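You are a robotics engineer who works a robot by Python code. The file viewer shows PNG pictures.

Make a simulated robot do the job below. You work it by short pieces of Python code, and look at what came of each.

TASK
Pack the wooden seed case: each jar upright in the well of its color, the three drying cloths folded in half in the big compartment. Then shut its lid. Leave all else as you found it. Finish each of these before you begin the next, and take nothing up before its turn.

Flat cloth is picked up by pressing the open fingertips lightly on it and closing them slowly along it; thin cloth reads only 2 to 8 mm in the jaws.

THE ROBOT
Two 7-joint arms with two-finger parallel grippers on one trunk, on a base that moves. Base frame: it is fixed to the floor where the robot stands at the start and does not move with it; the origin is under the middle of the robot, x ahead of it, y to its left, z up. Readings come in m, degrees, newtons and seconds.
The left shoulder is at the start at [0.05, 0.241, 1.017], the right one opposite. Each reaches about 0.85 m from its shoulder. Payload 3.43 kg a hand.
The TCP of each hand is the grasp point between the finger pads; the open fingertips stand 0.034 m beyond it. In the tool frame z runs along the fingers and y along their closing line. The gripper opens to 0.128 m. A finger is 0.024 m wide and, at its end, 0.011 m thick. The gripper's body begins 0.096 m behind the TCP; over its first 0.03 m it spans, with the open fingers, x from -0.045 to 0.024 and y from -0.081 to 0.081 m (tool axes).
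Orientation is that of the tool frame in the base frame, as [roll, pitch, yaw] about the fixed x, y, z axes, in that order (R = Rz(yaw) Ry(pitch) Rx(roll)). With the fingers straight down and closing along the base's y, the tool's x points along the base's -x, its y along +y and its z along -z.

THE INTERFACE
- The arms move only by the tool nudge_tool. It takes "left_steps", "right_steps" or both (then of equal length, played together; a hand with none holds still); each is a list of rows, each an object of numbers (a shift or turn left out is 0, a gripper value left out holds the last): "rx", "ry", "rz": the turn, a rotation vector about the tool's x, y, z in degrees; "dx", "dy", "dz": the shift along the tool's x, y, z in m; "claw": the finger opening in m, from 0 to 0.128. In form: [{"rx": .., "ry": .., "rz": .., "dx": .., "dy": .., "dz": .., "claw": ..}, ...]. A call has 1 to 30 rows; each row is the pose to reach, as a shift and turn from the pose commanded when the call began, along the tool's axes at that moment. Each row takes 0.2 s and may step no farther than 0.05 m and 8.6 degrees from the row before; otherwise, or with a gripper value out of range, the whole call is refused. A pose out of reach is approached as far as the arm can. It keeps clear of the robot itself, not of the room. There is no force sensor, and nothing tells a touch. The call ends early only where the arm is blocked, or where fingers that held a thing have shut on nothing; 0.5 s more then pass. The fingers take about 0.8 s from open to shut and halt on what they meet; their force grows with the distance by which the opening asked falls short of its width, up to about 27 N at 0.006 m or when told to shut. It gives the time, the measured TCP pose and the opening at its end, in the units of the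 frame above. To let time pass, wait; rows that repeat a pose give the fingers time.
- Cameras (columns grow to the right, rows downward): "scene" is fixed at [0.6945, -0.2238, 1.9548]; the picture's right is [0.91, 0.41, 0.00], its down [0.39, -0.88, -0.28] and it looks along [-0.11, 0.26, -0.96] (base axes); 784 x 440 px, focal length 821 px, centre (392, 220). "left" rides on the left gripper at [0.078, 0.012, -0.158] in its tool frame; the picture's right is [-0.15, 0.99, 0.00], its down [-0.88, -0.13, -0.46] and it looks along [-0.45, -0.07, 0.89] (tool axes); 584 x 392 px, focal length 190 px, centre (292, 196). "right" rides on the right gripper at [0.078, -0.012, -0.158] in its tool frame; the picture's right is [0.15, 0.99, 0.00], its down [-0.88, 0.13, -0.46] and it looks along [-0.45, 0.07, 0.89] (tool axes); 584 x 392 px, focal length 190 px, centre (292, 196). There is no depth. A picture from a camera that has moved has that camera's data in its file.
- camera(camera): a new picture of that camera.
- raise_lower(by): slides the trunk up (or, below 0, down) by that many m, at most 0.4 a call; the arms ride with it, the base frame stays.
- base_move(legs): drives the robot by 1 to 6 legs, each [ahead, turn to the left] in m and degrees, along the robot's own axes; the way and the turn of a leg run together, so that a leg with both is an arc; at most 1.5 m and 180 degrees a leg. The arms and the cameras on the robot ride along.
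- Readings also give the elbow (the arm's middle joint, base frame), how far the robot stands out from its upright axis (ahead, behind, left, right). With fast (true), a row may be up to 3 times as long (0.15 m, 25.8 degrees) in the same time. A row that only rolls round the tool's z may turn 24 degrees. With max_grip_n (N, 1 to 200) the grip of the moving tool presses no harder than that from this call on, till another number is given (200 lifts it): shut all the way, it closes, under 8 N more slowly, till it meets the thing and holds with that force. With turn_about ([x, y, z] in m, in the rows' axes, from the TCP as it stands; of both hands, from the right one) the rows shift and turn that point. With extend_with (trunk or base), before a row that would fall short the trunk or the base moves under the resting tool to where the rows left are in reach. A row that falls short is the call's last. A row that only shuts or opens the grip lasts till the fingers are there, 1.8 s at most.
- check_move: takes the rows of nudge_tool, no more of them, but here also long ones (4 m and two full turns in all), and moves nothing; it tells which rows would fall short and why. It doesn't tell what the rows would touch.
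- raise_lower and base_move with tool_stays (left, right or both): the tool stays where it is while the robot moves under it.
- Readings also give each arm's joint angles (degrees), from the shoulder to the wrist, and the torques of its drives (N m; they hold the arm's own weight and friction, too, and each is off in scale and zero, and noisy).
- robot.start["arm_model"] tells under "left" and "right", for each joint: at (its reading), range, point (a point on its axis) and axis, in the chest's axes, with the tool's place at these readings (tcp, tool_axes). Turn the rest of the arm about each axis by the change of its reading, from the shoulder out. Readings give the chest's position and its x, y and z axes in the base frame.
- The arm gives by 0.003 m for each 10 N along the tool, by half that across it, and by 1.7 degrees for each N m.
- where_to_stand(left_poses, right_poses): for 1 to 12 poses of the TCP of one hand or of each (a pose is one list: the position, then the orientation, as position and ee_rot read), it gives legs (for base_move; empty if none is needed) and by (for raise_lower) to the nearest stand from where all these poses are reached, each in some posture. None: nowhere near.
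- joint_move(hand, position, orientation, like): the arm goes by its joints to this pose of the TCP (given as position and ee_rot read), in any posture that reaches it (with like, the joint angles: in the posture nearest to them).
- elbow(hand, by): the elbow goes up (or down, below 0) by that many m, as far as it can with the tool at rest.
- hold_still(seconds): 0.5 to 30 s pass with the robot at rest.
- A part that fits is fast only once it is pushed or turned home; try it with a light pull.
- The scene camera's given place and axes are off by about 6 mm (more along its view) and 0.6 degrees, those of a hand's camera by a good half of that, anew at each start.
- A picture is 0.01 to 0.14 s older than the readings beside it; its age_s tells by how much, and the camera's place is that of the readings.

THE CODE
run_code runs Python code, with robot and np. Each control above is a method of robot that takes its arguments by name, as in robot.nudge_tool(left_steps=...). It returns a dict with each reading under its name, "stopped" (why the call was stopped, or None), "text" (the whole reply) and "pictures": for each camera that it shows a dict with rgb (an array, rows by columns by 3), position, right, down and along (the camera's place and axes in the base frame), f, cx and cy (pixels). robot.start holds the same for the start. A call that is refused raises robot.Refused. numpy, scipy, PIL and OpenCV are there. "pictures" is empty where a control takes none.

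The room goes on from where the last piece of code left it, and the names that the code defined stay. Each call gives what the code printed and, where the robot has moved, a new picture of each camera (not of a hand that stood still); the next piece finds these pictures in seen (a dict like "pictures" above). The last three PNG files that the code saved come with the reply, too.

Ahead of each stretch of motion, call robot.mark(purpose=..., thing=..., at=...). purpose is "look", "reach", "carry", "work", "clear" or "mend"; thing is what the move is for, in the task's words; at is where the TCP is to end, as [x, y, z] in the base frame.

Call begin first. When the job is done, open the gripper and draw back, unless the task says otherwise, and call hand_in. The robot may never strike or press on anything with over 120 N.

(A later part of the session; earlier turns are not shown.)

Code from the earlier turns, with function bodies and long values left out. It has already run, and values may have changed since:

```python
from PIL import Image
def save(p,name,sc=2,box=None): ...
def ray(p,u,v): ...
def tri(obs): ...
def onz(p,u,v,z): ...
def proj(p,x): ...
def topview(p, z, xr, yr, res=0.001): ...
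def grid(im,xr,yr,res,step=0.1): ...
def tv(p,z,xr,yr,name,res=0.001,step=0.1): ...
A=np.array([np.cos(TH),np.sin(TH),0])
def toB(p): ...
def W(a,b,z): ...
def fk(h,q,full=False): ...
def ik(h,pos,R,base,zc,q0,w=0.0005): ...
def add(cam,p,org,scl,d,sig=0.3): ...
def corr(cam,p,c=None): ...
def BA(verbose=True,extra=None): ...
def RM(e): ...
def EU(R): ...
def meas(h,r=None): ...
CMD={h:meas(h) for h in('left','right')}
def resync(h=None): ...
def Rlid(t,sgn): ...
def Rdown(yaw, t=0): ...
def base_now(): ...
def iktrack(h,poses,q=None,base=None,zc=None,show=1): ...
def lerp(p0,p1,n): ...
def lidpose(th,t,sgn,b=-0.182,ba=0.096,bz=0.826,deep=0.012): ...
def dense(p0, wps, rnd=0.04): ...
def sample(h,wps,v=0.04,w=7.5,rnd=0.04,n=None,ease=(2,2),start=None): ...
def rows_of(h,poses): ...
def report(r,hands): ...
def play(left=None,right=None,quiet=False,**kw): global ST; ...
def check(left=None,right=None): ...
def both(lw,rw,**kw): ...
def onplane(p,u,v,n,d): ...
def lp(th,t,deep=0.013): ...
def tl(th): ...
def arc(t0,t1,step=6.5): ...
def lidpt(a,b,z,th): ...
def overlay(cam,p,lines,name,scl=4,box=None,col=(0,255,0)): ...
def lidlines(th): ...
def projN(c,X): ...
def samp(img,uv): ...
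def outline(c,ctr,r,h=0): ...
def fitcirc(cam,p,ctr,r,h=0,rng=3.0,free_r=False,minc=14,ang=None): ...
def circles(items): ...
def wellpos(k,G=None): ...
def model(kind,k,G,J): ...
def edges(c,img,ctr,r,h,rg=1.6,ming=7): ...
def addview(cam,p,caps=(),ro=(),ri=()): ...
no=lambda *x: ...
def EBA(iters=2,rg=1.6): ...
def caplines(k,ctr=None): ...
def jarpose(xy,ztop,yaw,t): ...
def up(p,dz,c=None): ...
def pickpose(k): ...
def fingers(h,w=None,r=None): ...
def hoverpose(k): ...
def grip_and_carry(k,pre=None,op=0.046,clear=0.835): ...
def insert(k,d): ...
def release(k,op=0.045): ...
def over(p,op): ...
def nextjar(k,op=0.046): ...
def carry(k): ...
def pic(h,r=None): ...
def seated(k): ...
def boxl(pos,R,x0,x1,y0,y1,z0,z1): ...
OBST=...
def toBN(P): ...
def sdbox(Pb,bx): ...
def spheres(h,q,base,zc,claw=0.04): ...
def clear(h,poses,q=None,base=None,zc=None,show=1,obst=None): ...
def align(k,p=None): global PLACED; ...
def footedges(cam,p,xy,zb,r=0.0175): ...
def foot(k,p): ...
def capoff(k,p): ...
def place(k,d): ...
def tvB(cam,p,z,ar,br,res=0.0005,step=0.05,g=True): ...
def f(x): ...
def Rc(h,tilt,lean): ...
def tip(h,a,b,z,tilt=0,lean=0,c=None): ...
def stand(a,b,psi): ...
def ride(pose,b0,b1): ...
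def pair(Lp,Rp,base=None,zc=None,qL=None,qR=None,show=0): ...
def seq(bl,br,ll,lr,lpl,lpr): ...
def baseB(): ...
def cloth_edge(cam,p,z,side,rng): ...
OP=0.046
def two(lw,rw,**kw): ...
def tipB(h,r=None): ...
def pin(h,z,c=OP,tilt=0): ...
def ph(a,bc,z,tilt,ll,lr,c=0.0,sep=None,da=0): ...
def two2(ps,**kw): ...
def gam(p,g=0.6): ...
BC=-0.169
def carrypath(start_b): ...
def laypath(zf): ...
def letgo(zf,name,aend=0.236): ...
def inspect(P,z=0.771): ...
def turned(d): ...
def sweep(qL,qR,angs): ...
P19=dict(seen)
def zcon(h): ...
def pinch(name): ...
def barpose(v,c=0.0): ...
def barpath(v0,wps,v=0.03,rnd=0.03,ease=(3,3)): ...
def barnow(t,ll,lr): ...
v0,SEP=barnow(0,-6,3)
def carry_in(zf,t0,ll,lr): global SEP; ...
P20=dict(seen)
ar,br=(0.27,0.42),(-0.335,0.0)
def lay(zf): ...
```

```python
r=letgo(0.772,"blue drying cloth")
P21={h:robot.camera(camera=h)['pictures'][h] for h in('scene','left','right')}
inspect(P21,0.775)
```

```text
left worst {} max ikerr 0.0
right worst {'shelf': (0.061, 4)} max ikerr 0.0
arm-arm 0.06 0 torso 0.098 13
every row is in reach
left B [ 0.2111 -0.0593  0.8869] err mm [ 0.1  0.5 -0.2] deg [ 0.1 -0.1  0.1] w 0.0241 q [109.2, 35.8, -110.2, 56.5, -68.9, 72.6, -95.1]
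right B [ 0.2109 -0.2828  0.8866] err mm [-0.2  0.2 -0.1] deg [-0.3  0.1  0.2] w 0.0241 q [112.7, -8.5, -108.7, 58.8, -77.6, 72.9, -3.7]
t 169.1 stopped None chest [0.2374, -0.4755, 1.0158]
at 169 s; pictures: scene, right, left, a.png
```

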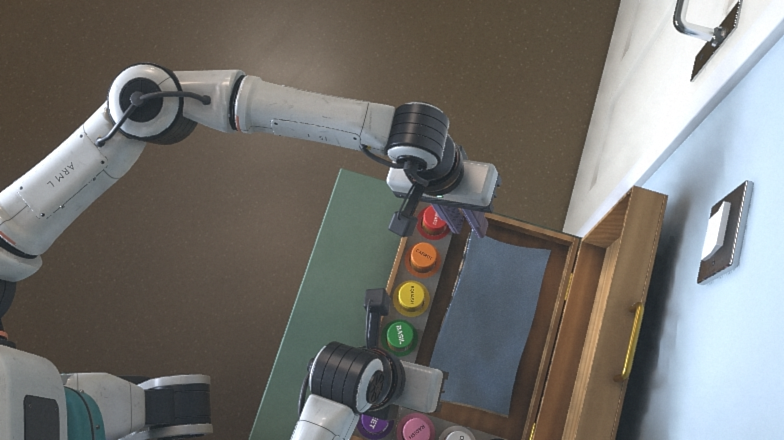

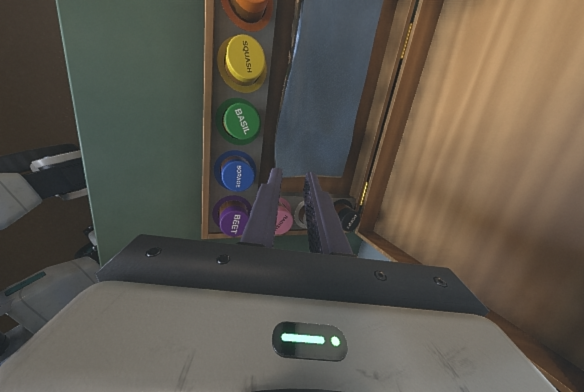

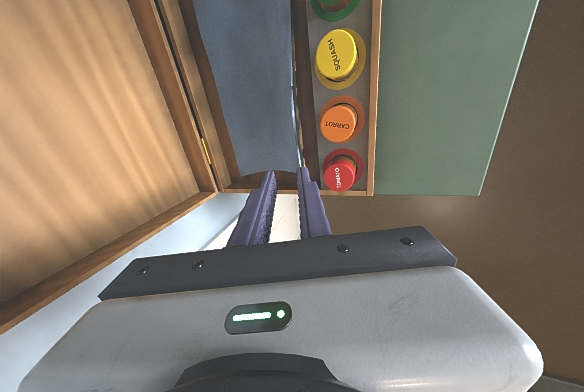

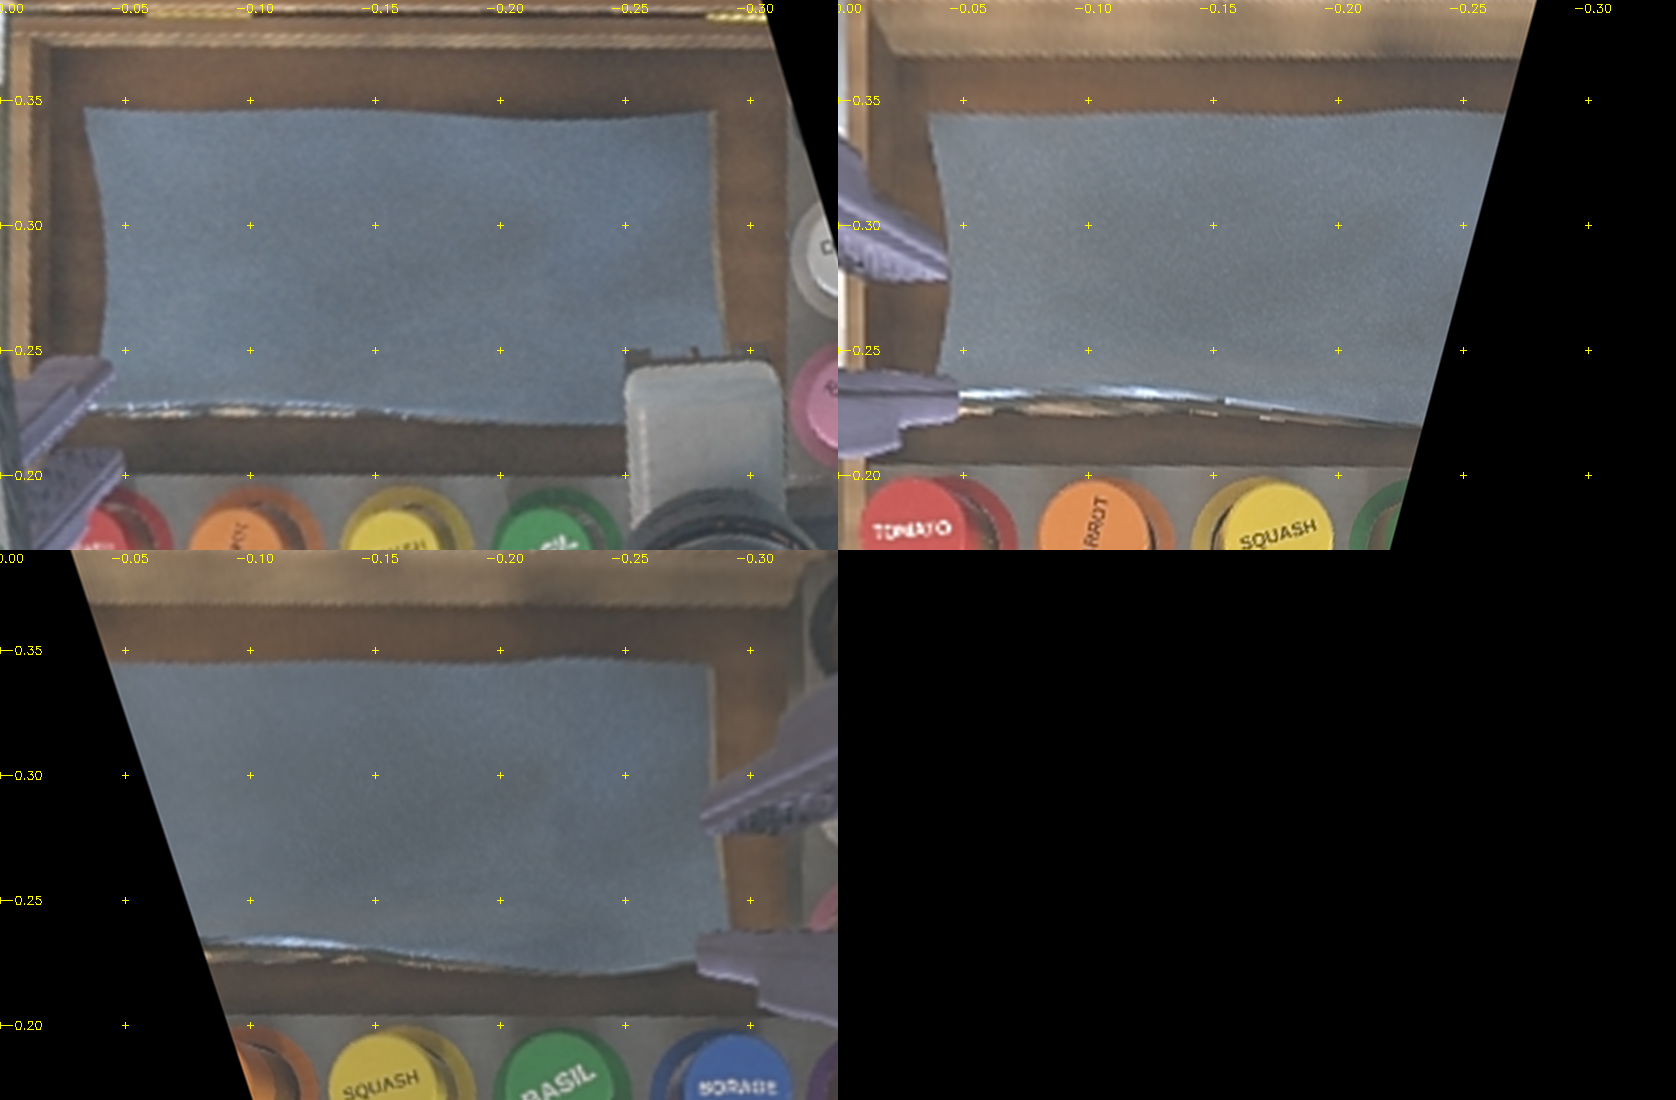

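```python
b0,zc=base_now();cur=baseB();print(cur)
def drive(p,legs,n=6):
    out=[np.array(p,float)]
    for d,th in legs:
        for i in range(n):
            q=out[-1].copy();m=np.radians(q[2]+th/n/2);q[:2]+=d/n*np.array([np.cos(m),np.sin(m)]);q[2]+=th/n;out.append(q)
    return out
LEGS=[[-0.16,0],[0,-44.5],[0.155,0]];way=drive(cur,LEGS);print(way[-1]);b1=stand(*way[-1])
SEP=0.216
VT=[0.105,-0.43,0.858,16,-5,4,22.5]
TL,TR=barpose(VT,OP)
l,r_=two([TL],[TR],ease=(3,3))
qL,qR=pair(l,r_,show=5);print(len(l),check(l,r_))
def sweep2(qL,qR,way):
    m={}
    for x in way:
        for h,q in(('left',qL),('right',qR)):
            sp=spheres(h,q,stand(*x),zc)
            for nme,bx in OBST.items(): m[nme]=min(m.get(nme,9),round(float((sdbox(toBN(sp[:,:3]),bx)-sp[:,3]).min()),3))
    print('sweep',m)
sweep2(qL,qR,way)
PIN={'left':(0.155,-0.992,-8),'right':(0.149,-1.208,-1)}
sL,sR=ride(TL,b0,b1),ride(TR,b0,b1);print(toB(sL[0]),toB(sR[0]))
Lp=sample('left',[tip('left',0.14,-0.985,0.84,6,-8,OP),pin('left',0.76)],start=sL,n=14);Rp=sample('right',[tip('right',0.13,-1.20,0.84,6,-1,OP),pin('right',0.76)],start=sR,n=14)
qL2,qR2=pair(Lp,Rp,b1,zc,qL,qR,3)
print(check([ride(p,b1,b0) for p in Lp],[ride(p,b1,b0) for p in Rp]))
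```

```text
[-0.2848 -0.5842 22.5364]
[ -0.2888  -0.7035 -21.9636]
0 [ 110.   37. -111.   60.  -69.   72.  -92.] ikerr 0.0 lidL 0.146
5 [ 122.   44. -114.  102.  -77.   69.  -46.] ikerr 0.0 shelf 0.166
10 [ 129.   36. -112.  122.  -77.   69.  -10.] ikerr 0.0 shelf 0.172
left worst {} max ikerr 0.0
0 [ 113.   -7. -109.   62.  -78.   72.   -3.] ikerr 0.0 shelf 0.059
5 [ 121.   18. -109.  101.  -79.   70.   -2.] ikerr 0.0 shelf 0.046
10 [ 127.   38. -110.  122.  -79.   72.  -10.] ikerr 0.0 shelf 0.056
right worst {'shelf': (0.046, 6), 'bracket': (0.076, 3)} max ikerr 0.0
arm-arm 0.048 7 torso 0.1 11
11 every row is in reach
sweep {'shelf': 0.056, 'bracket': 0.148, 'wall': 0.27, 'rwall': 0.047, 'lidR': 0.245, 'lidL': 0.407, 'lidT': 0.255, 'lidB': 0.272}
[ 0.1302 -0.7603  0.8906] [ 0.0473 -0.9655  0.8906]
0 [ 128.   34. -112.  120.  -77.   69.   -9.] ikerr 0.0 shelf 0.065
3 [ 125.   22. -110.  107.  -73.   68.   -3.] ikerr 0.0 shelf 0.057
6 [ 120.    9. -109.   90.  -69.   70.   -0.] ikerr 0.0 shelf 0.061
9 [ 114.   -4. -109.   70.  -66.   73.   -1.] ikerr 0.0 shelf 0.066
12 [ 105.   -7. -111.   60.  -66.   71.   -6.] ikerr 0.0 shelf 0.068
13 [ 103.   -7. -111.   59.  -66.   70.   -7.] ikerr 0.0 shelf 0.071
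left worst {'shelf': (0.057, 4)} max ikerr 0.0
0 [ 126.   39. -110.  121.  -79.   72.  -13.] ikerr 0.0 rwall 0.044
3 [ 123.   45. -112.  111.  -77.   75.  -35.] ikerr 0.0 rwall 0.025
6 [ 119.   46. -113.   97.  -75.   79.  -58.] ikerr 0.0 rwall 0.018
9 [ 114.   43. -113.   77.  -74.   82.  -80.] ikerr 0.0 rwall 0.024
12 [ 105.   35. -114.   63.  -73.   81.  -88.] ikerr 0.0 rwall 0.037
13 [ 104.   34. -115.   61.  -73.   81.  -89.] ikerr 0.0 rwall 0.036
right worst {'shelf': (0.067, 11), 'rwall': (0.018, 6)} max ikerr 0.0
arm-arm 0.037 8 torso 0.104 9
every row is in reach
at 169 s; pictures: scene
```

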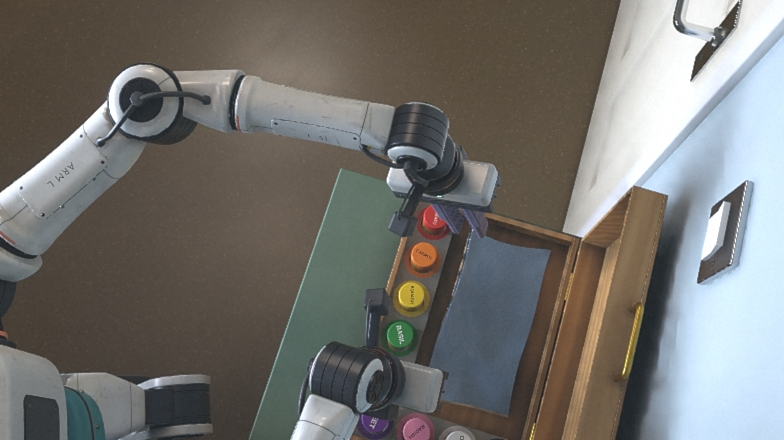

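```python
OBST['rwall']=((-2,1),(-1.5,-1.305),(0,2))
for LEGS,ll,lr,VT in [([[-0.115,0],[0,-44.5],[0.118,0]],-10,-4,[0.125,-0.37,0.858,16,-5,3,20]),([[-0.10,0],[0,-46],[0.108,0]],-11,-6,[0.125,-0.37,0.858,16,-5,3,20])]:
    way=drive(cur,LEGS);print(way[-1]);b1=stand(*way[-1])
    TL,TR=barpose(VT,OP)
    l,r_=two([TL],[TR],ease=(3,3));qL,qR=pair(l,r_);sweep2(qL,qR,way)
    PIN={'left':(0.155,-0.993,ll),'right':(0.149,-1.208,lr)}
    sL,sR=ride(TL,b0,b1),ride(TR,b0,b1);print(toB(sL[0]),toB(sR[0]))
    Lp=sample('left',[tip('left',0.15,-0.985,0.825,5,ll,OP),pin('left',0.76)],start=sL,n=14);Rp=sample('right',[tip('right',0.145,-1.20,0.825,5,lr,OP),pin('right',0.76)],start=sR,n=14)
    qL2,qR2=pair(Lp,Rp,b1,zc,qL,qR,6)
    print(check([ride(p,b1,b0) for p in Lp],[ride(p,b1,b0) for p in Rp]))
```

```text
[ -0.2815  -0.6724 -21.9636]
left worst {} max ikerr 0.0
right worst {'shelf': (0.046, 6), 'bracket': (0.076, 3)} max ikerr 0.0
arm-arm 0.045 9 torso 0.1 10
sweep {'shelf': 0.032, 'bracket': 0.118, 'wall': 0.209, 'rwall': 0.134, 'lidR': 0.204, 'lidL': 0.348, 'lidT': 0.215, 'lidB': 0.234}
[ 0.1984 -0.702   0.8906] [ 0.1068 -0.9029  0.8906]
0 [ 126.   41. -114.  114.  -77.   69.  -24.] ikerr 0.0 shelf 0.033
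6 [ 118.   11. -110.   89.  -70.   68.   -6.] ikerr 0.0 shelf 0.044
12 [ 103.  -12. -110.   54.  -65.   70.   -7.] ikerr 0.0 shelf 0.068
13 [ 102.  -12. -110.   52.  -65.   70.   -8.] ikerr 0.0 shelf 0.072
left worst {'shelf': (0.033, 0)} max ikerr 0.0
0 [ 123.   27. -109.  110.  -78.   73.  -10.] ikerr 0.0 shelf 0.117
6 [ 118.   41. -113.   93.  -77.   78.  -54.] ikerr 0.0 rwall 0.077
12 [ 105.   36. -115.   62.  -75.   81.  -90.] ikerr 0.0 rwall 0.06
13 [ 104.   35. -116.   60.  -75.   81.  -91.] ikerr 0.0 rwall 0.059
right worst {'shelf': (0.063, 11), 'rwall': (0.059, 13)} max ikerr 0.0
arm-arm 0.036 7 torso 0.102 10
every row is in reach
[ -0.2781  -0.6655 -23.4636]
left worst {} max ikerr 0.0
right worst {'shelf': (0.046, 6), 'bracket': (0.076, 3)} max ikerr 0.0
arm-arm 0.045 9 torso 0.1 10
sweep {'shelf': 0.028, 'bracket': 0.118, 'wall': 0.206, 'rwall': 0.138, 'lidR': 0.204, 'lidL': 0.348, 'lidT': 0.215, 'lidB': 0.234}
[ 0.2009 -0.7077  0.8906] [ 0.1041 -0.9061  0.8906]
0 [ 126.   41. -114.  114.  -77.   69.  -24.] ikerr 0.0 shelf 0.029
6 [ 118.   12. -110.   90.  -71.   68.   -5.] ikerr 0.0 shelf 0.036
12 [ 104.  -10. -110.   56.  -66.   69.   -5.] ikerr 0.0 shelf 0.068
13 [ 102.  -10. -110.   55.  -66.   68.   -6.] ikerr 0.0 shelf 0.071
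left worst {'shelf': (0.029, 0)} max ikerr 0.0
0 [ 123.   27. -109.  110.  -78.   73.  -10.] ikerr 0.0 shelf 0.119
6 [ 118.   39. -113.   92.  -77.   78.  -54.] ikerr 0.0 rwall 0.086
12 [ 105.   34. -116.   61.  -77.   81.  -90.] ikerr 0.0 rwall 0.065
13 [ 104.   33. -116.   59.  -77.   80.  -91.] ikerr 0.0 rwall 0.064
right worst {'shelf': (0.063, 10), 'rwall': (0.064, 13)} max ikerr 0.0
arm-arm 0.033 7 torso 0.104 10
every row is in reach
at 169 s; pictures: scene
```

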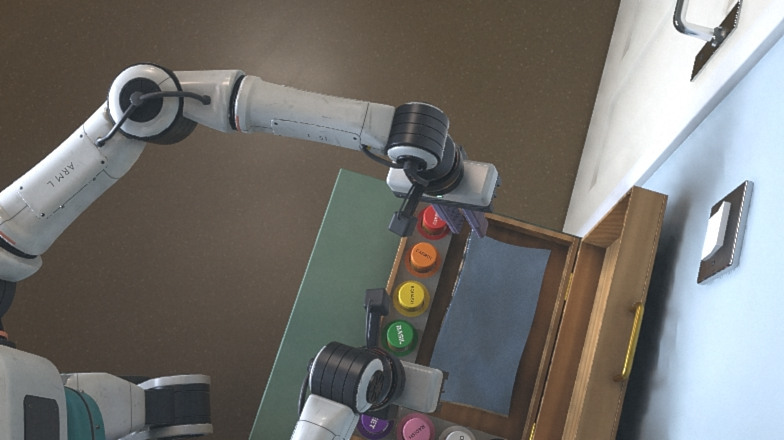

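```python
LEGS=[[-0.115,0],[0,-44.5],[0.118,0]];way=drive(cur,LEGS);b1=stand(*way[-1])
VT=[0.115,-0.40,0.858,19,-6,2,22]
TL,TR=barpose(VT,OP)
l,r_=two([TL],[TR],ease=(3,3));qL,qR=pair(l,r_);sweep2(qL,qR,way);t=check(l,r_);print(t)
if 'every row' in t:
    robot.mark(purpose="reach",thing="pink drying cloth",at=list(W(0.155,-0.987,0.795)))
    r=play(l,r_)
    if not r['stopped']:
        r=robot.base_move(legs=LEGS);ST=r;resync();print(r['stopped'],baseB(),tipB('left'),tipB('right'),r['t'],toB(r['right_elbow']))
```

```text
left worst {} max ikerr 0.0
right worst {'shelf': (0.049, 6), 'bracket': (0.078, 3)} max ikerr 0.0
arm-arm 0.045 8 torso 0.1 11
sweep {'shelf': 0.054, 'bracket': 0.141, 'wall': 0.246, 'rwall': 0.119, 'lidR': 0.223, 'lidL': 0.383, 'lidT': 0.24, 'lidB': 0.252}
every row is in reach
left B [ 0.0633 -0.2999  0.8897] err mm [ 0.2  0.8 -0.3] deg [ 0.1 -0.2 -0.1] w 0.0451 q [129.5, 40.8, -114.8, 122.2, -81.0, 66.5, -14.3]
right B [ 0.1449 -0.5052  0.8897] err mm [-0.7  0.  -0.4] deg [ 0.1 -0.3 -0.2] w 0.0451 q [127.9, 30.3, -111.6, 118.8, -81.1, 70.5, -5.4]
t 171.8 stopped None chest [0.2374, -0.4755, 1.016]
None [ -0.2837  -0.6724 -22.0797] [ 0.1723 -0.7224  0.8569] [ 0.0888 -0.9214  0.8576] 176.1 [-0.1736 -1.1289  1.18  ]
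at 176 s; pictures: scene, right, left
```

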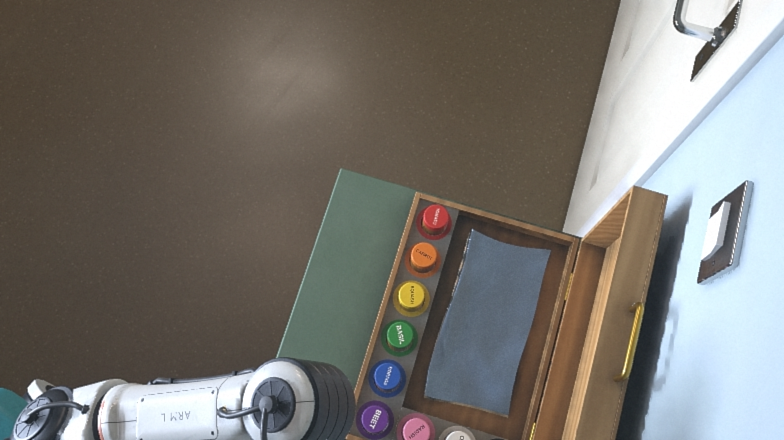

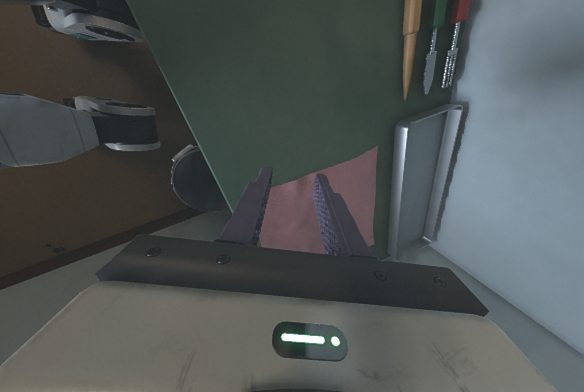

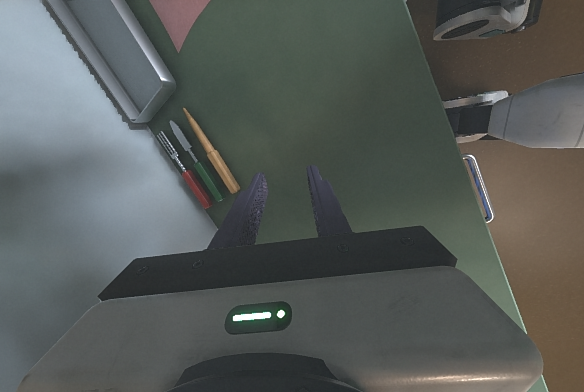

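```python
P22=dict(seen)
c=corr('right',P22['right'])
for uv in[(440,248),(500,281),(560,314),(583,327)]: print(toB(onplane(c,*uv,A,A@W(0.455,0,0))))
Image.fromarray(np.concatenate([tvB('right',dict(p,rgb=gam(p)),0.761,(0,0.46),(-1.34,-0.92),0.0006) for p in(P22['right'],P19['right'])],1)).save('a.png')
save(gam(P22['right']),'b.png',4,(360,180,584,392))
```

```text
[ 0.455  -1.3097  0.7995]
[ 0.455  -1.2876  0.9254]
[ 0.455  -1.2736  1.0051]
[ 0.455  -1.2702  1.0286]
at 176 s; pictures: a.png, b.png
```

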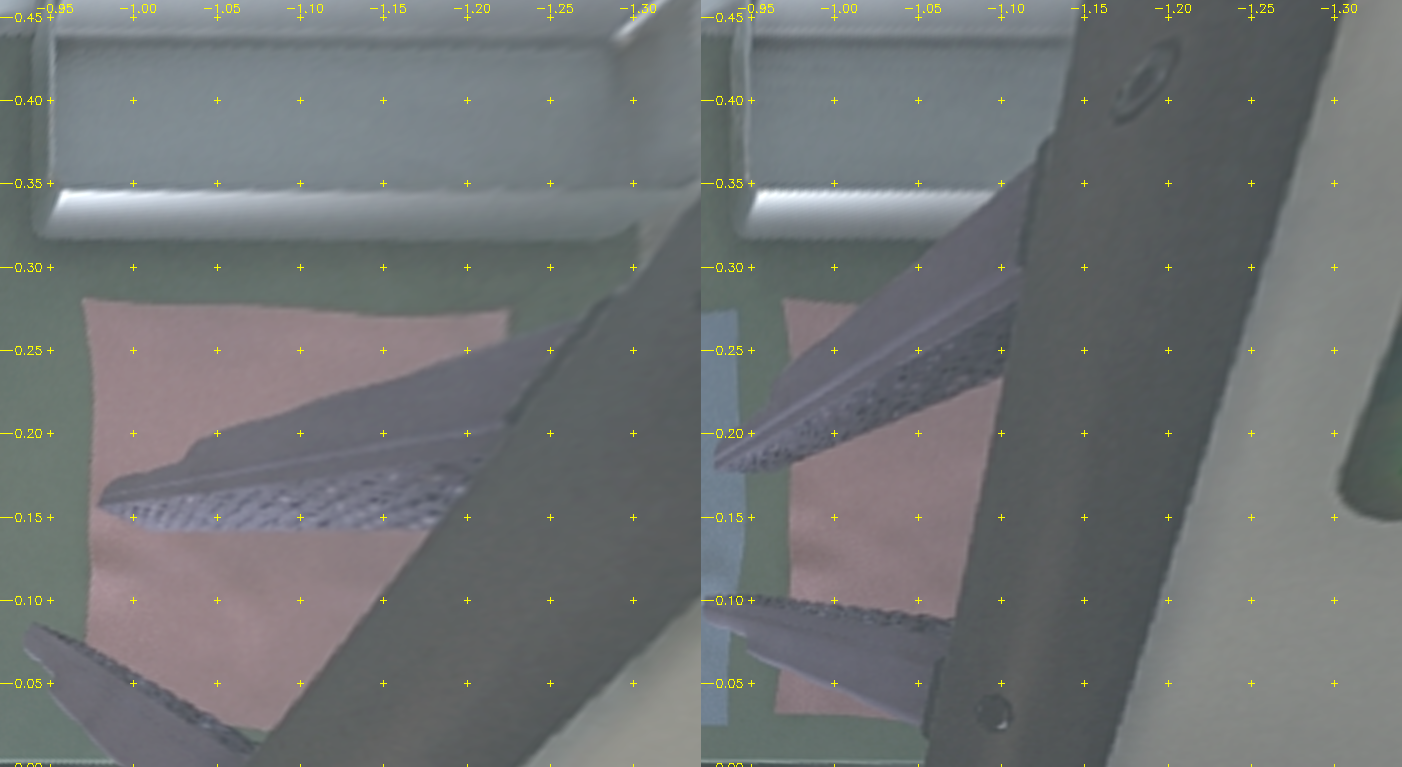

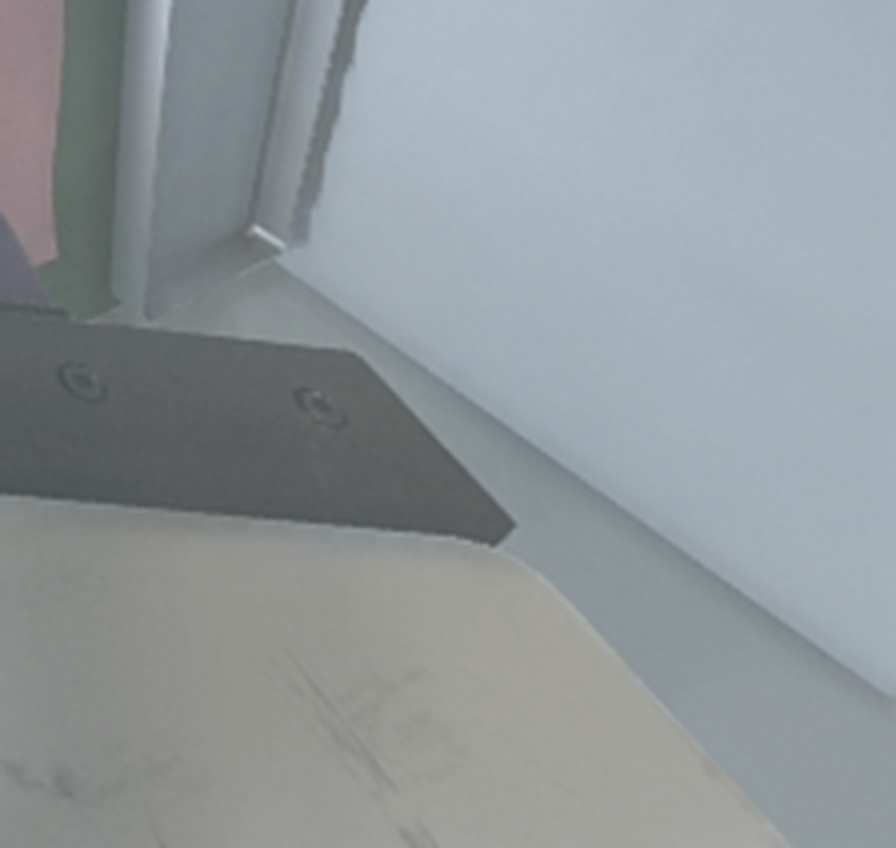

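```python
PIN={'left':(0.156,-0.994,-10),'right':(0.1495,-1.210,-4)}
lw=[tip('left',0.152,-0.985,0.822,5,-10,OP),pin('left',zcon('left')+0.006)];rw=[tip('right',0.145,-1.20,0.822,5,-4,OP),pin('right',zcon('right')+0.006)]
l,r_=two(lw,rw,v=0.03,rnd=0.025,ease=(2,2))
l+=[pin('left',zcon('left')+z) for z in(0.001,-0.002)];r_+=[pin('right',zcon('right')+z) for z in(0.001,-0.002)]
pair(l,r_);t=check(l,r_);print(len(l),t)
if 'every row' in t:
    r=play(l,r_,max_grip_n=20)
    e={h:(meas(h)[0]-CMD[h][0])[2] for h in PIN};print('press mm',e,toB(r['right_elbow']))
    if not r['stopped'] and all(0.0008<x<0.004 for x in e.values()):
        robot.mark(purpose="work",thing="pink drying cloth (pinch its middle line)",at=list(CMD['left'][0]))
        T={h:[pin(h,zcon(h)-0.002+(e[h]-0.0015),0.0)] for h in PIN}
        r=play(T['left'],T['right'],max_grip_n=7)
```

```text
left worst {'shelf': (0.047, 5)} max ikerr 0.0
right worst {'shelf': (0.061, 11), 'rwall': (0.057, 15)} max ikerr 0.0
arm-arm 0.037 7 torso 0.102 10
16 every row is in reach
left B [ 0.1562 -0.9883  0.7965] err mm [ 0.2 -0.1  2.1] deg [-0.3 -0.   0. ] w 0.0451 q [101.4, -11.8, -108.8, 51.6, -66.4, 70.8, -8.5]
right B [ 0.1499 -1.2078  0.7959] err mm [ 0.4 -0.1  2.3] deg [ 0.  -0.3 -0.1] w 0.0451 q [104.3, 34.4, -116.8, 58.7, -74.1, 80.3, -91.5]
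t 179.5 stopped None chest [0.2494, -0.5627, 1.0154]
press mm {'left': np.float64(0.002132758265581791), 'right': np.float64(0.0023457446062364884)} [-0.1474 -1.1615  1.072 ]
left B [ 0.156  -0.9881  0.7965] err mm [-0.  -0.   1.5] deg [-0.1 -0.2  0. ] w 0.0107 q [101.5, -11.9, -108.8, 51.7, -66.5, 70.9, -8.3]
right B [ 0.1492 -1.2074  0.7959] err mm [-0.3  0.2  1.5] deg [ 0.  -0.2  0. ] w 0.0092 q [104.3, 34.5, -116.7, 58.9, -74.2, 80.5, -91.4]
t 182.7 stopped None chest [0.2497, -0.5629, 1.0152]
at 183 s; pictures: scene, right, left
```

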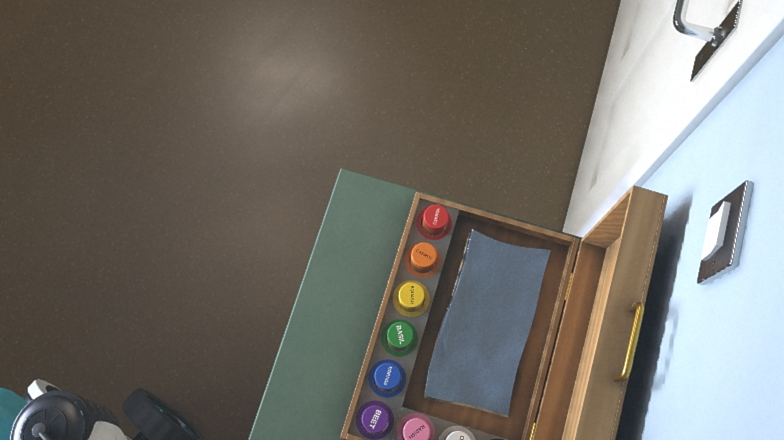

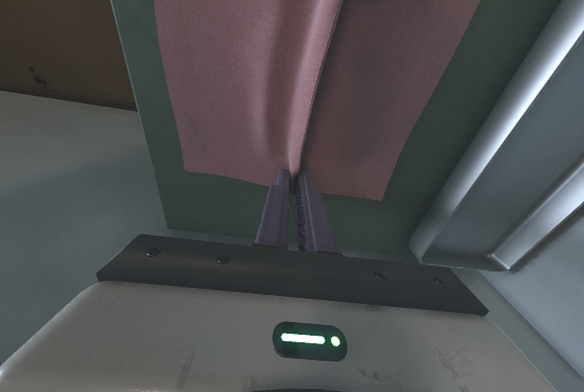

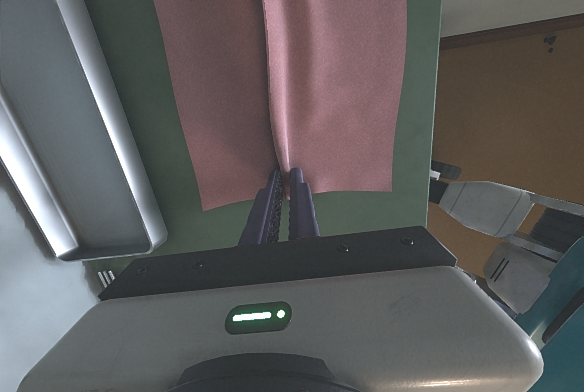

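```python
r=play([CMD['left']+(0.0,)],[CMD['right']+(0.0,)],max_grip_n=20)
v0,SEP=barnow(0,-10,-4);print(np.round(v0,4),SEP)
l,r_=barpath(v0,[[0.151,v0[1]+0.003,0.865,6,-10,-4,-1],[0.135,v0[1]+0.07,0.955,20,-9,-2,-5],[0.125,-0.80,0.957,23,-6,2,-16]],v=0.028,rnd=[0.025,0.04])
qL,qR=pair(l,r_,show=6);t=check(l,r_);print(len(l),t)
BACK=[[-0.118,0],[0,44.6],[0.115,0]];way=drive(baseB(),BACK);print(way[-1]);sweep2(qL,qR,way)
```

```text
left B [ 0.1558 -0.9881  0.7965] err mm [-0.2 -0.   1.5] deg [-0.1 -0.2  0. ] w 0.0104 q [101.5, -11.8, -108.9, 51.9, -66.5, 70.8, -8.2]
right B [ 0.1495 -1.2078  0.7959] err mm [ 0.  -0.1  1.5] deg [ 0.1 -0.2  0. ] w 0.0067 q [104.3, 34.5, -116.6, 58.7, -74.1, 80.5, -91.6]
t 183.6 stopped None chest [0.2496, -0.5628, 1.0152]
[  0.1528  -1.102    0.761    0.     -10.      -4.      -1.7237] 0.2161002511910936
0 [ 102.  -12. -108.   51.  -66.   72.  -10.] ikerr 0.0 shelf 0.066
6 [ 120.   -6. -104.   66.  -67.   77.   -2.] ikerr 0.0 shelf 0.056
12 [ 134.   17. -104.  100.  -70.   77.    1.] ikerr 0.0 shelf 0.058
18 [ 139.   43. -104.  121.  -72.   80.   -9.] ikerr 0.0 shelf 0.054
19 [ 139.   44. -104.  122.  -72.   80.  -10.] ikerr 0.0 shelf 0.054
left worst {'shelf': (0.047, 3)} max ikerr 0.0
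0 [ 105.   35. -117.   59.  -74.   81.  -90.] ikerr 0.0 rwall 0.057
6 [ 121.   44. -113.   75.  -74.   84.  -81.] ikerr 0.0 shelf 0.064
12 [ 132.   46. -108.  103.  -74.   81.  -48.] ikerr 0.0 rwall 0.076
18 [ 136.   31. -104.  112.  -71.   77.  -19.] ikerr 0.0 shelf 0.118
19 [ 136.   30. -104.  112.  -71.   77.  -17.] ikerr 0.0 shelf 0.119
right worst {'shelf': (0.051, 3), 'rwall': (0.057, 0)} max ikerr 0.0
arm-arm 0.04 1 torso 0.084 8
20 every row is in reach
[-0.2867 -0.584  22.5203]
sweep {'shelf': 0.054, 'bracket': 0.137, 'wall': 0.267, 'rwall': 0.133, 'lidR': 0.225, 'lidL': 0.404, 'lidT': 0.238, 'lidB': 0.255}
at 184 s; pictures: scene
```

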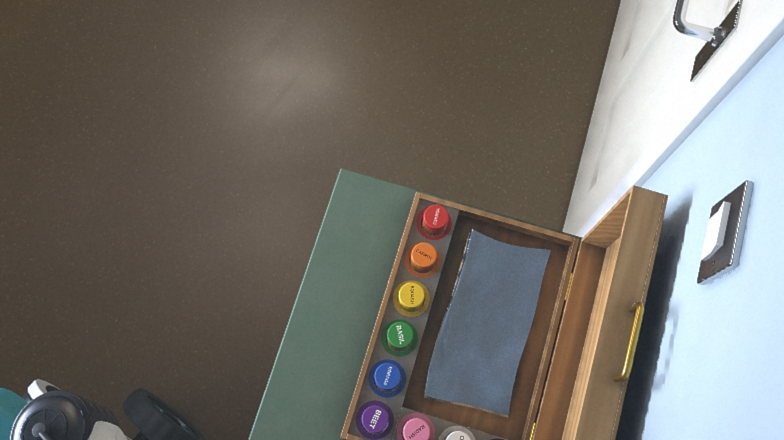

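```python
rr={h:robot.camera(camera=h) for h in('left','right')}
print({k:v for k,v in rr['right'].items() if 'width' in k or k=='t'})
Image.fromarray(np.concatenate([np.array(Image.fromarray(gam(rr[h]['pictures'][h])).crop((250,110,340,240)).resize((810,1170),Image.LANCZOS)) for h in('left','right')],1)).save('a.png')
Image.fromarray(np.concatenate([tvB(h,dict(rr[h]['pictures'][h],rgb=gam(rr[h]['pictures'][h])),0.761,(0,0.32),(-1.27,-0.93),0.0005) for h in('left','right')],1)).save('b.png')
```

```text
{}
at 184 s; pictures: a.png, b.png
```

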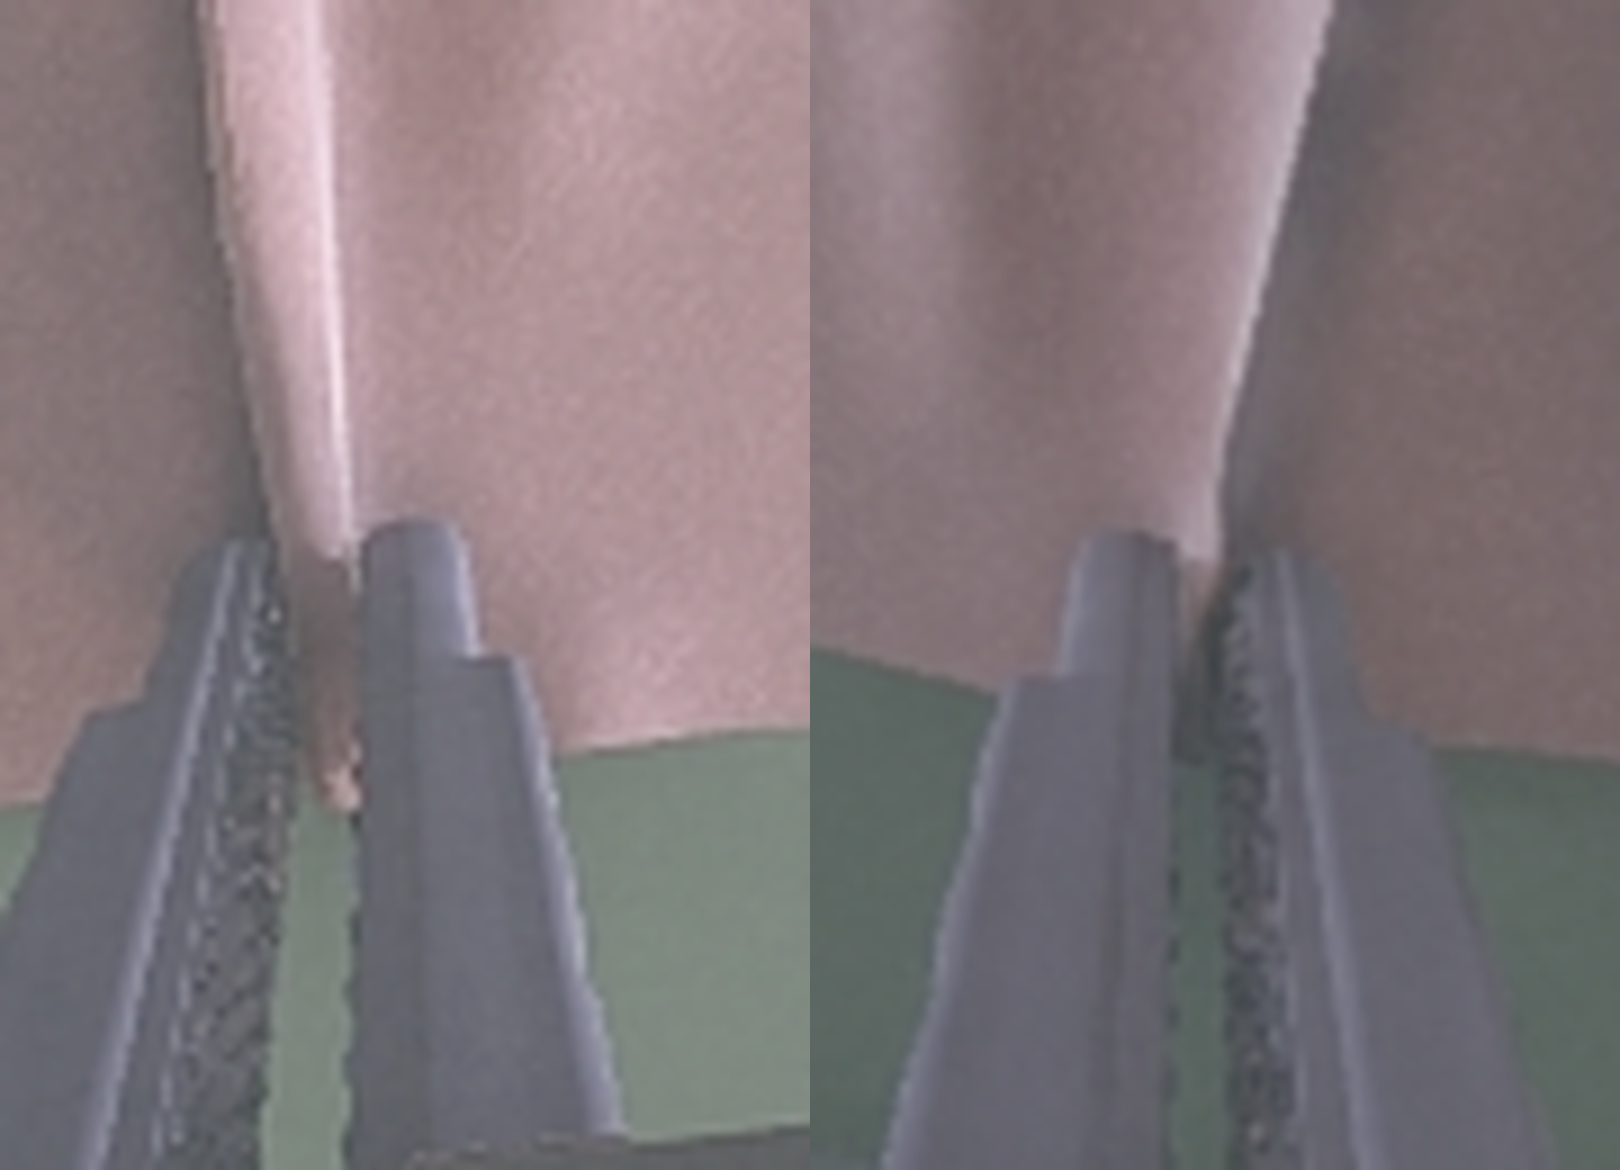

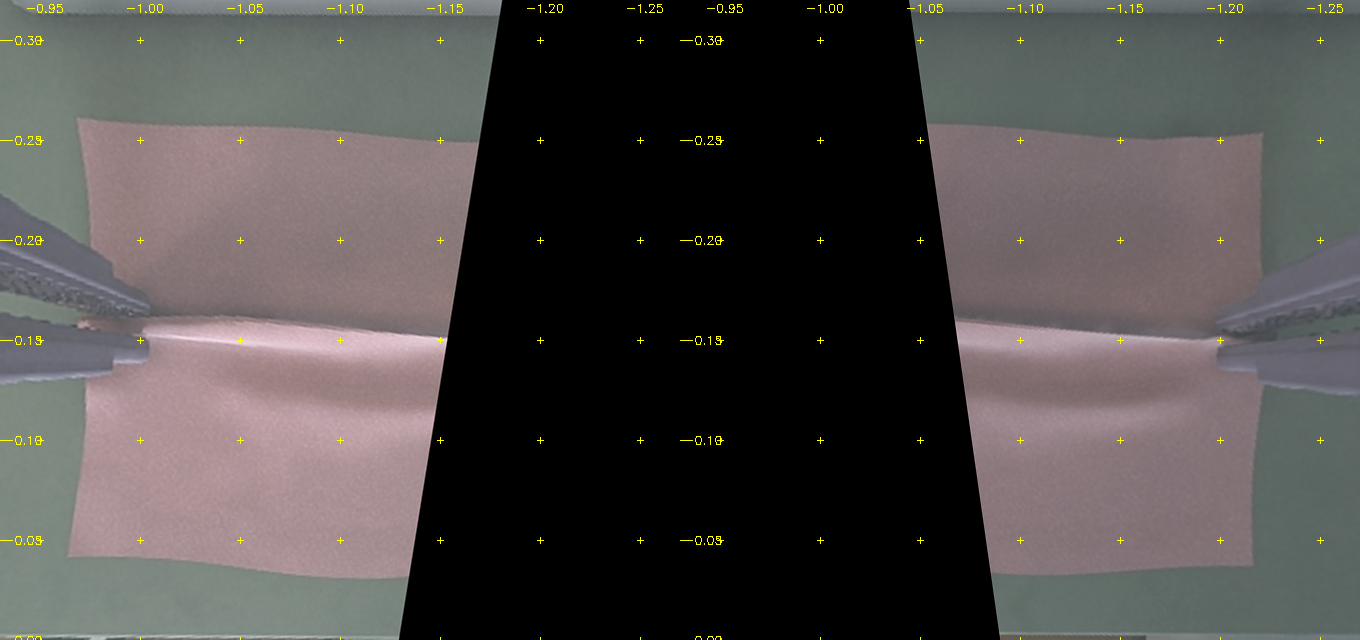

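```python
r=play([up(CMD['left'],0.0003,0.0)],[up(CMD['right'],0.0003,0.0)],max_grip_n=200)
```

```text
left B [ 0.1556 -0.9882  0.7965] err mm [-0.4 -0.1  1.2] deg [-0.2 -0.3  0.1] w 0.0096 q [101.6, -11.8, -108.9, 52.0, -66.5, 70.7, -8.1]
right B [ 0.1496 -1.2077  0.7959] err mm [ 0.1 -0.   1.2] deg [ 0.1  0.2 -0.1] w 0.0019 q [104.1, 34.0, -116.6, 57.9, -74.0, 81.0, -91.8]
t 184.2 stopped None chest [0.2496, -0.5629, 1.0152]
at 184 s; pictures: scene, right
```

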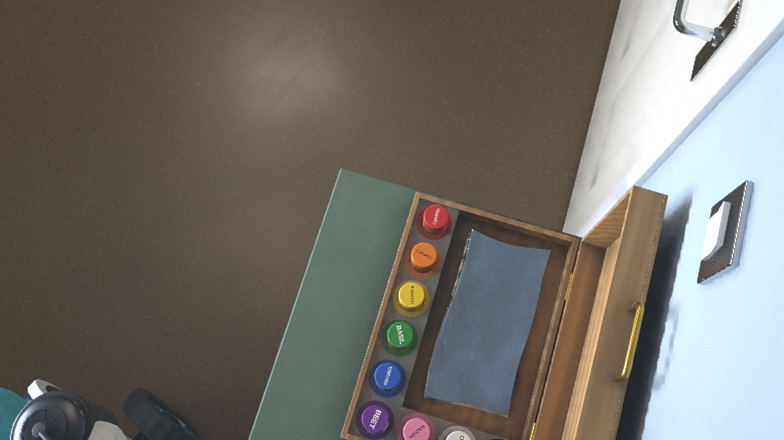

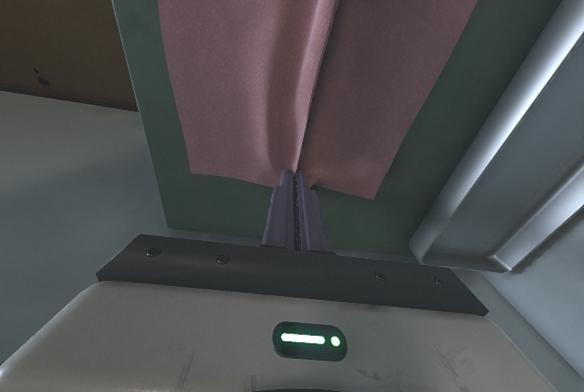

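```python
v0,SEP=barnow(0,-10,-4)
l,r_=barpath(v0,[[0.151,v0[1]+0.003,0.865,6,-10,-4,-1],[0.135,v0[1]+0.07,0.955,20,-9,-2,-5],[0.125,-0.80,0.957,23,-6,2,-16]],v=0.026,rnd=[0.025,0.04])
robot.mark(purpose="carry",thing="pink drying cloth",at=list(W(0.225,-0.06,0.82)))
r=play(l,r_)
```

```text
left B [ 0.1434 -0.69    0.9882] err mm [ 0.5 -0.9  0.1] deg [ 0.1 -0.   0.2] w 0.0022 q [140.1, 43.7, -105.6, 122.1, -71.2, 79.6, -9.7]
right B [ 0.0823 -0.9015  0.9877] err mm [ 0.2 -0.2 -0.6] deg [ 0.  -0.2  0. ] w 0.0019 q [137.5, 29.9, -105.4, 112.7, -70.2, 75.4, -17.6]
t 188.9 stopped None chest [0.2499, -0.5632, 1.0154]
at 189 s; pictures: scene, right, left
```

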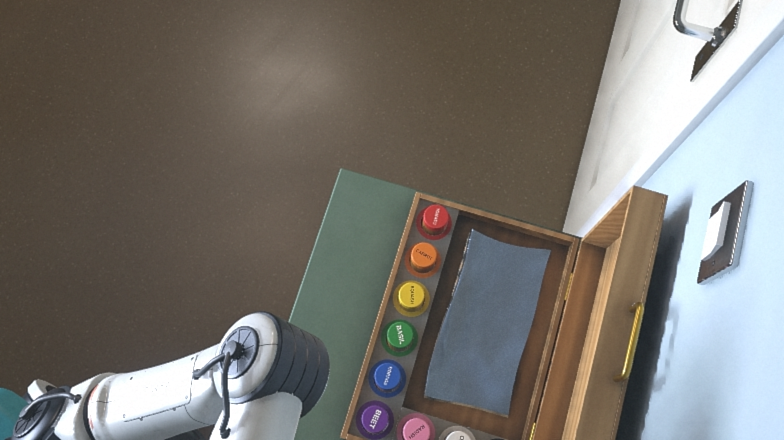

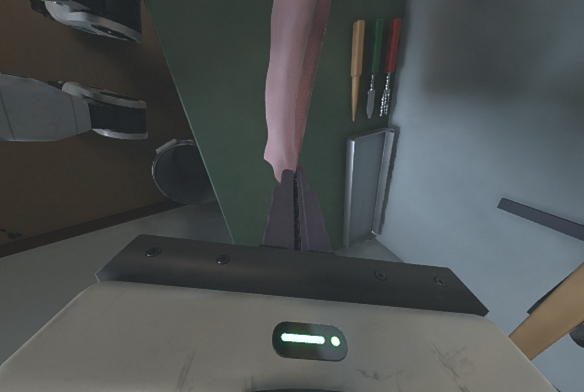

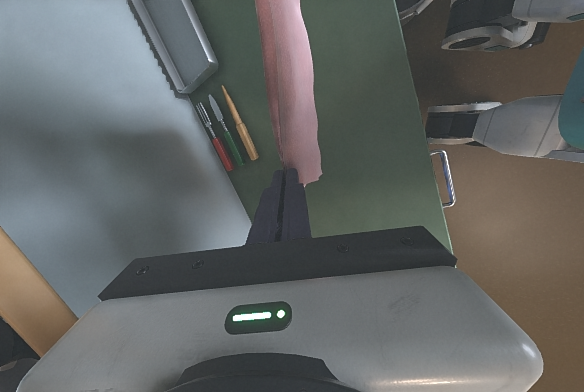

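```python
P23=dict(seen)
r=robot.base_move(legs=BACK);ST=r;resync();print(r['stopped'],baseB(),tipB('left'),tipB('right'),r['t'],r['left_gripper_width'],r['right_gripper_width'])
```

```text
None [-0.2864 -0.5846 22.3182] [ 0.0435 -0.2951  0.9565] [ 0.1459 -0.4849  0.957 ] 193.5 0.0022 0.0019
at 194 s; pictures: scene, right, left
```

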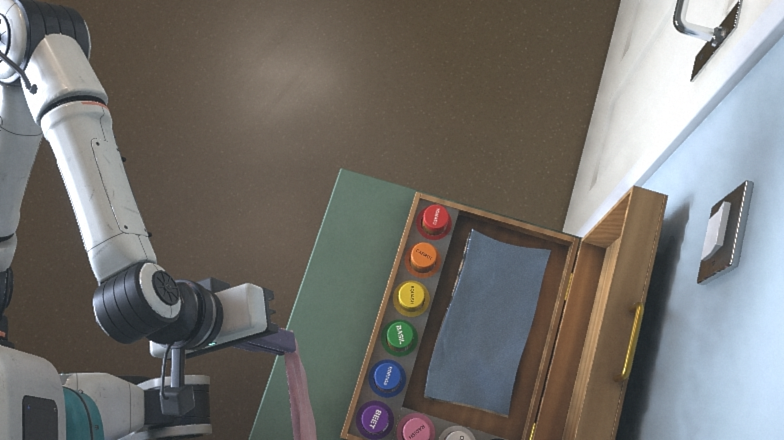

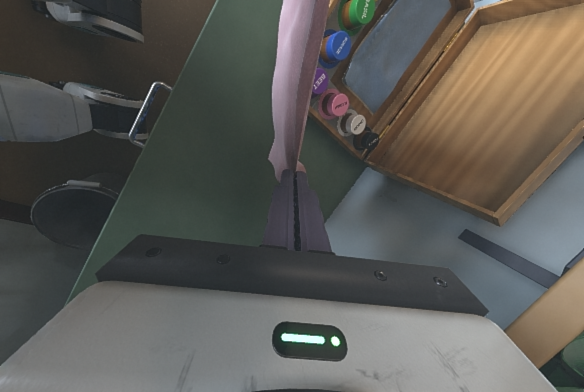

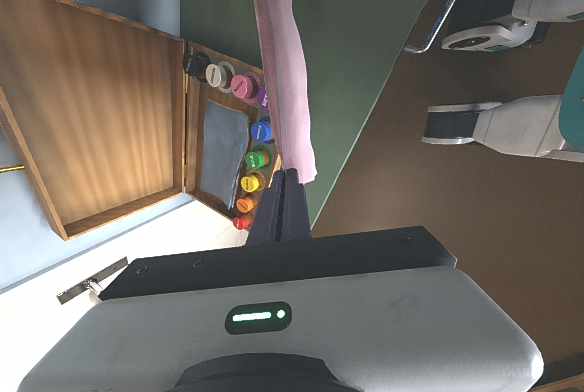

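```python
LL,LR=-3,5
v0,sp=barnow(23,-6,2);print(np.round(v0,3),sp)
zf=0.776
l,r_=barpath(v0,[[0.16,-0.27,0.962,29,-4,4,8],[0.238,BC,0.957,35,LL,LR,0],[0.349,BC,zf+0.128,44,LL,LR,0]],v=0.03,rnd=[0.05,0.03],ease=(3,4))
pair(l,r_,show=5);t=check(l,r_);print(len(l),t)
if 'every row' in t:
    r=play(l,r_)
    P24={h:robot.camera(camera=h)['pictures'][h] for h in('scene','left','right')}
    ar,br=(0.27,0.42),(-0.335,0.0)
    Image.fromarray(np.concatenate([tvB(h,P24[h],0.785,ar,br,0.0004,0.025) for h in('scene','left','right')],0)).save('a.png')
```

```text
[ 0.095 -0.39   0.957 23.    -6.     2.    28.336] 0.21564480003699588
0 [ 140.   45. -106.  122.  -72.   79.  -12.] ikerr 0.0 shelf 0.191
5 [ 131.   51. -108.  105.  -77.   74.  -48.] ikerr 0.0 shelf 0.199
10 [ 119.   47. -105.   74.  -73.   67.  -85.] ikerr 0.0 lidL 0.148
15 [ 104.   32. -101.   48.  -69.   54. -101.] ikerr 0.0 lidL 0.041
17 [ 102.   30. -100.   44.  -68.   52. -104.] ikerr 0.0 lidL 0.032
left worst {'lidL': (0.032, 17), 'lidB': (0.042, 17)} max ikerr 0.0
0 [ 137.   29. -105.  112.  -70.   76.  -17.] ikerr 0.0 shelf 0.061
5 [ 136.   11. -108.   96.  -73.   75.   -2.] ikerr 0.0 shelf 0.054
10 [ 128.  -12. -113.   63.  -76.   78.   -1.] ikerr 0.0 shelf 0.053
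15 [ 116.  -18. -123.   44.  -85.   69.   -7.] ikerr 0.0 lidB 0.058
17 [ 114.  -18. -124.   42.  -87.   67.   -8.] ikerr 0.0 lidB 0.042
right worst {'shelf': (0.039, 8), 'bracket': (0.071, 17), 'lidB': (0.042, 17)} max ikerr 0.0
arm-arm 0.045 7 torso 0.062 28
18 every row is in reach
left B [ 0.326  -0.0598  0.9289] err mm [ 0.6 -0.6  0.5] deg [ 0.   0.3 -0. ] w 0.0022 q [101.5, 29.4, -98.6, 43.1, -69.6, 52.9, -103.6]
right B [ 0.3257 -0.2793  0.9286] err mm [0.1 0.7 0.2] deg [0.  0.  0.1] w 0.0019 q [107.4, -15.6, -108.0, 41.4, -104.6, 74.2, -9.1]
t 200.2 stopped None chest [0.2361, -0.476, 1.0156]
at 201 s; pictures: scene, right, left, a.png
```

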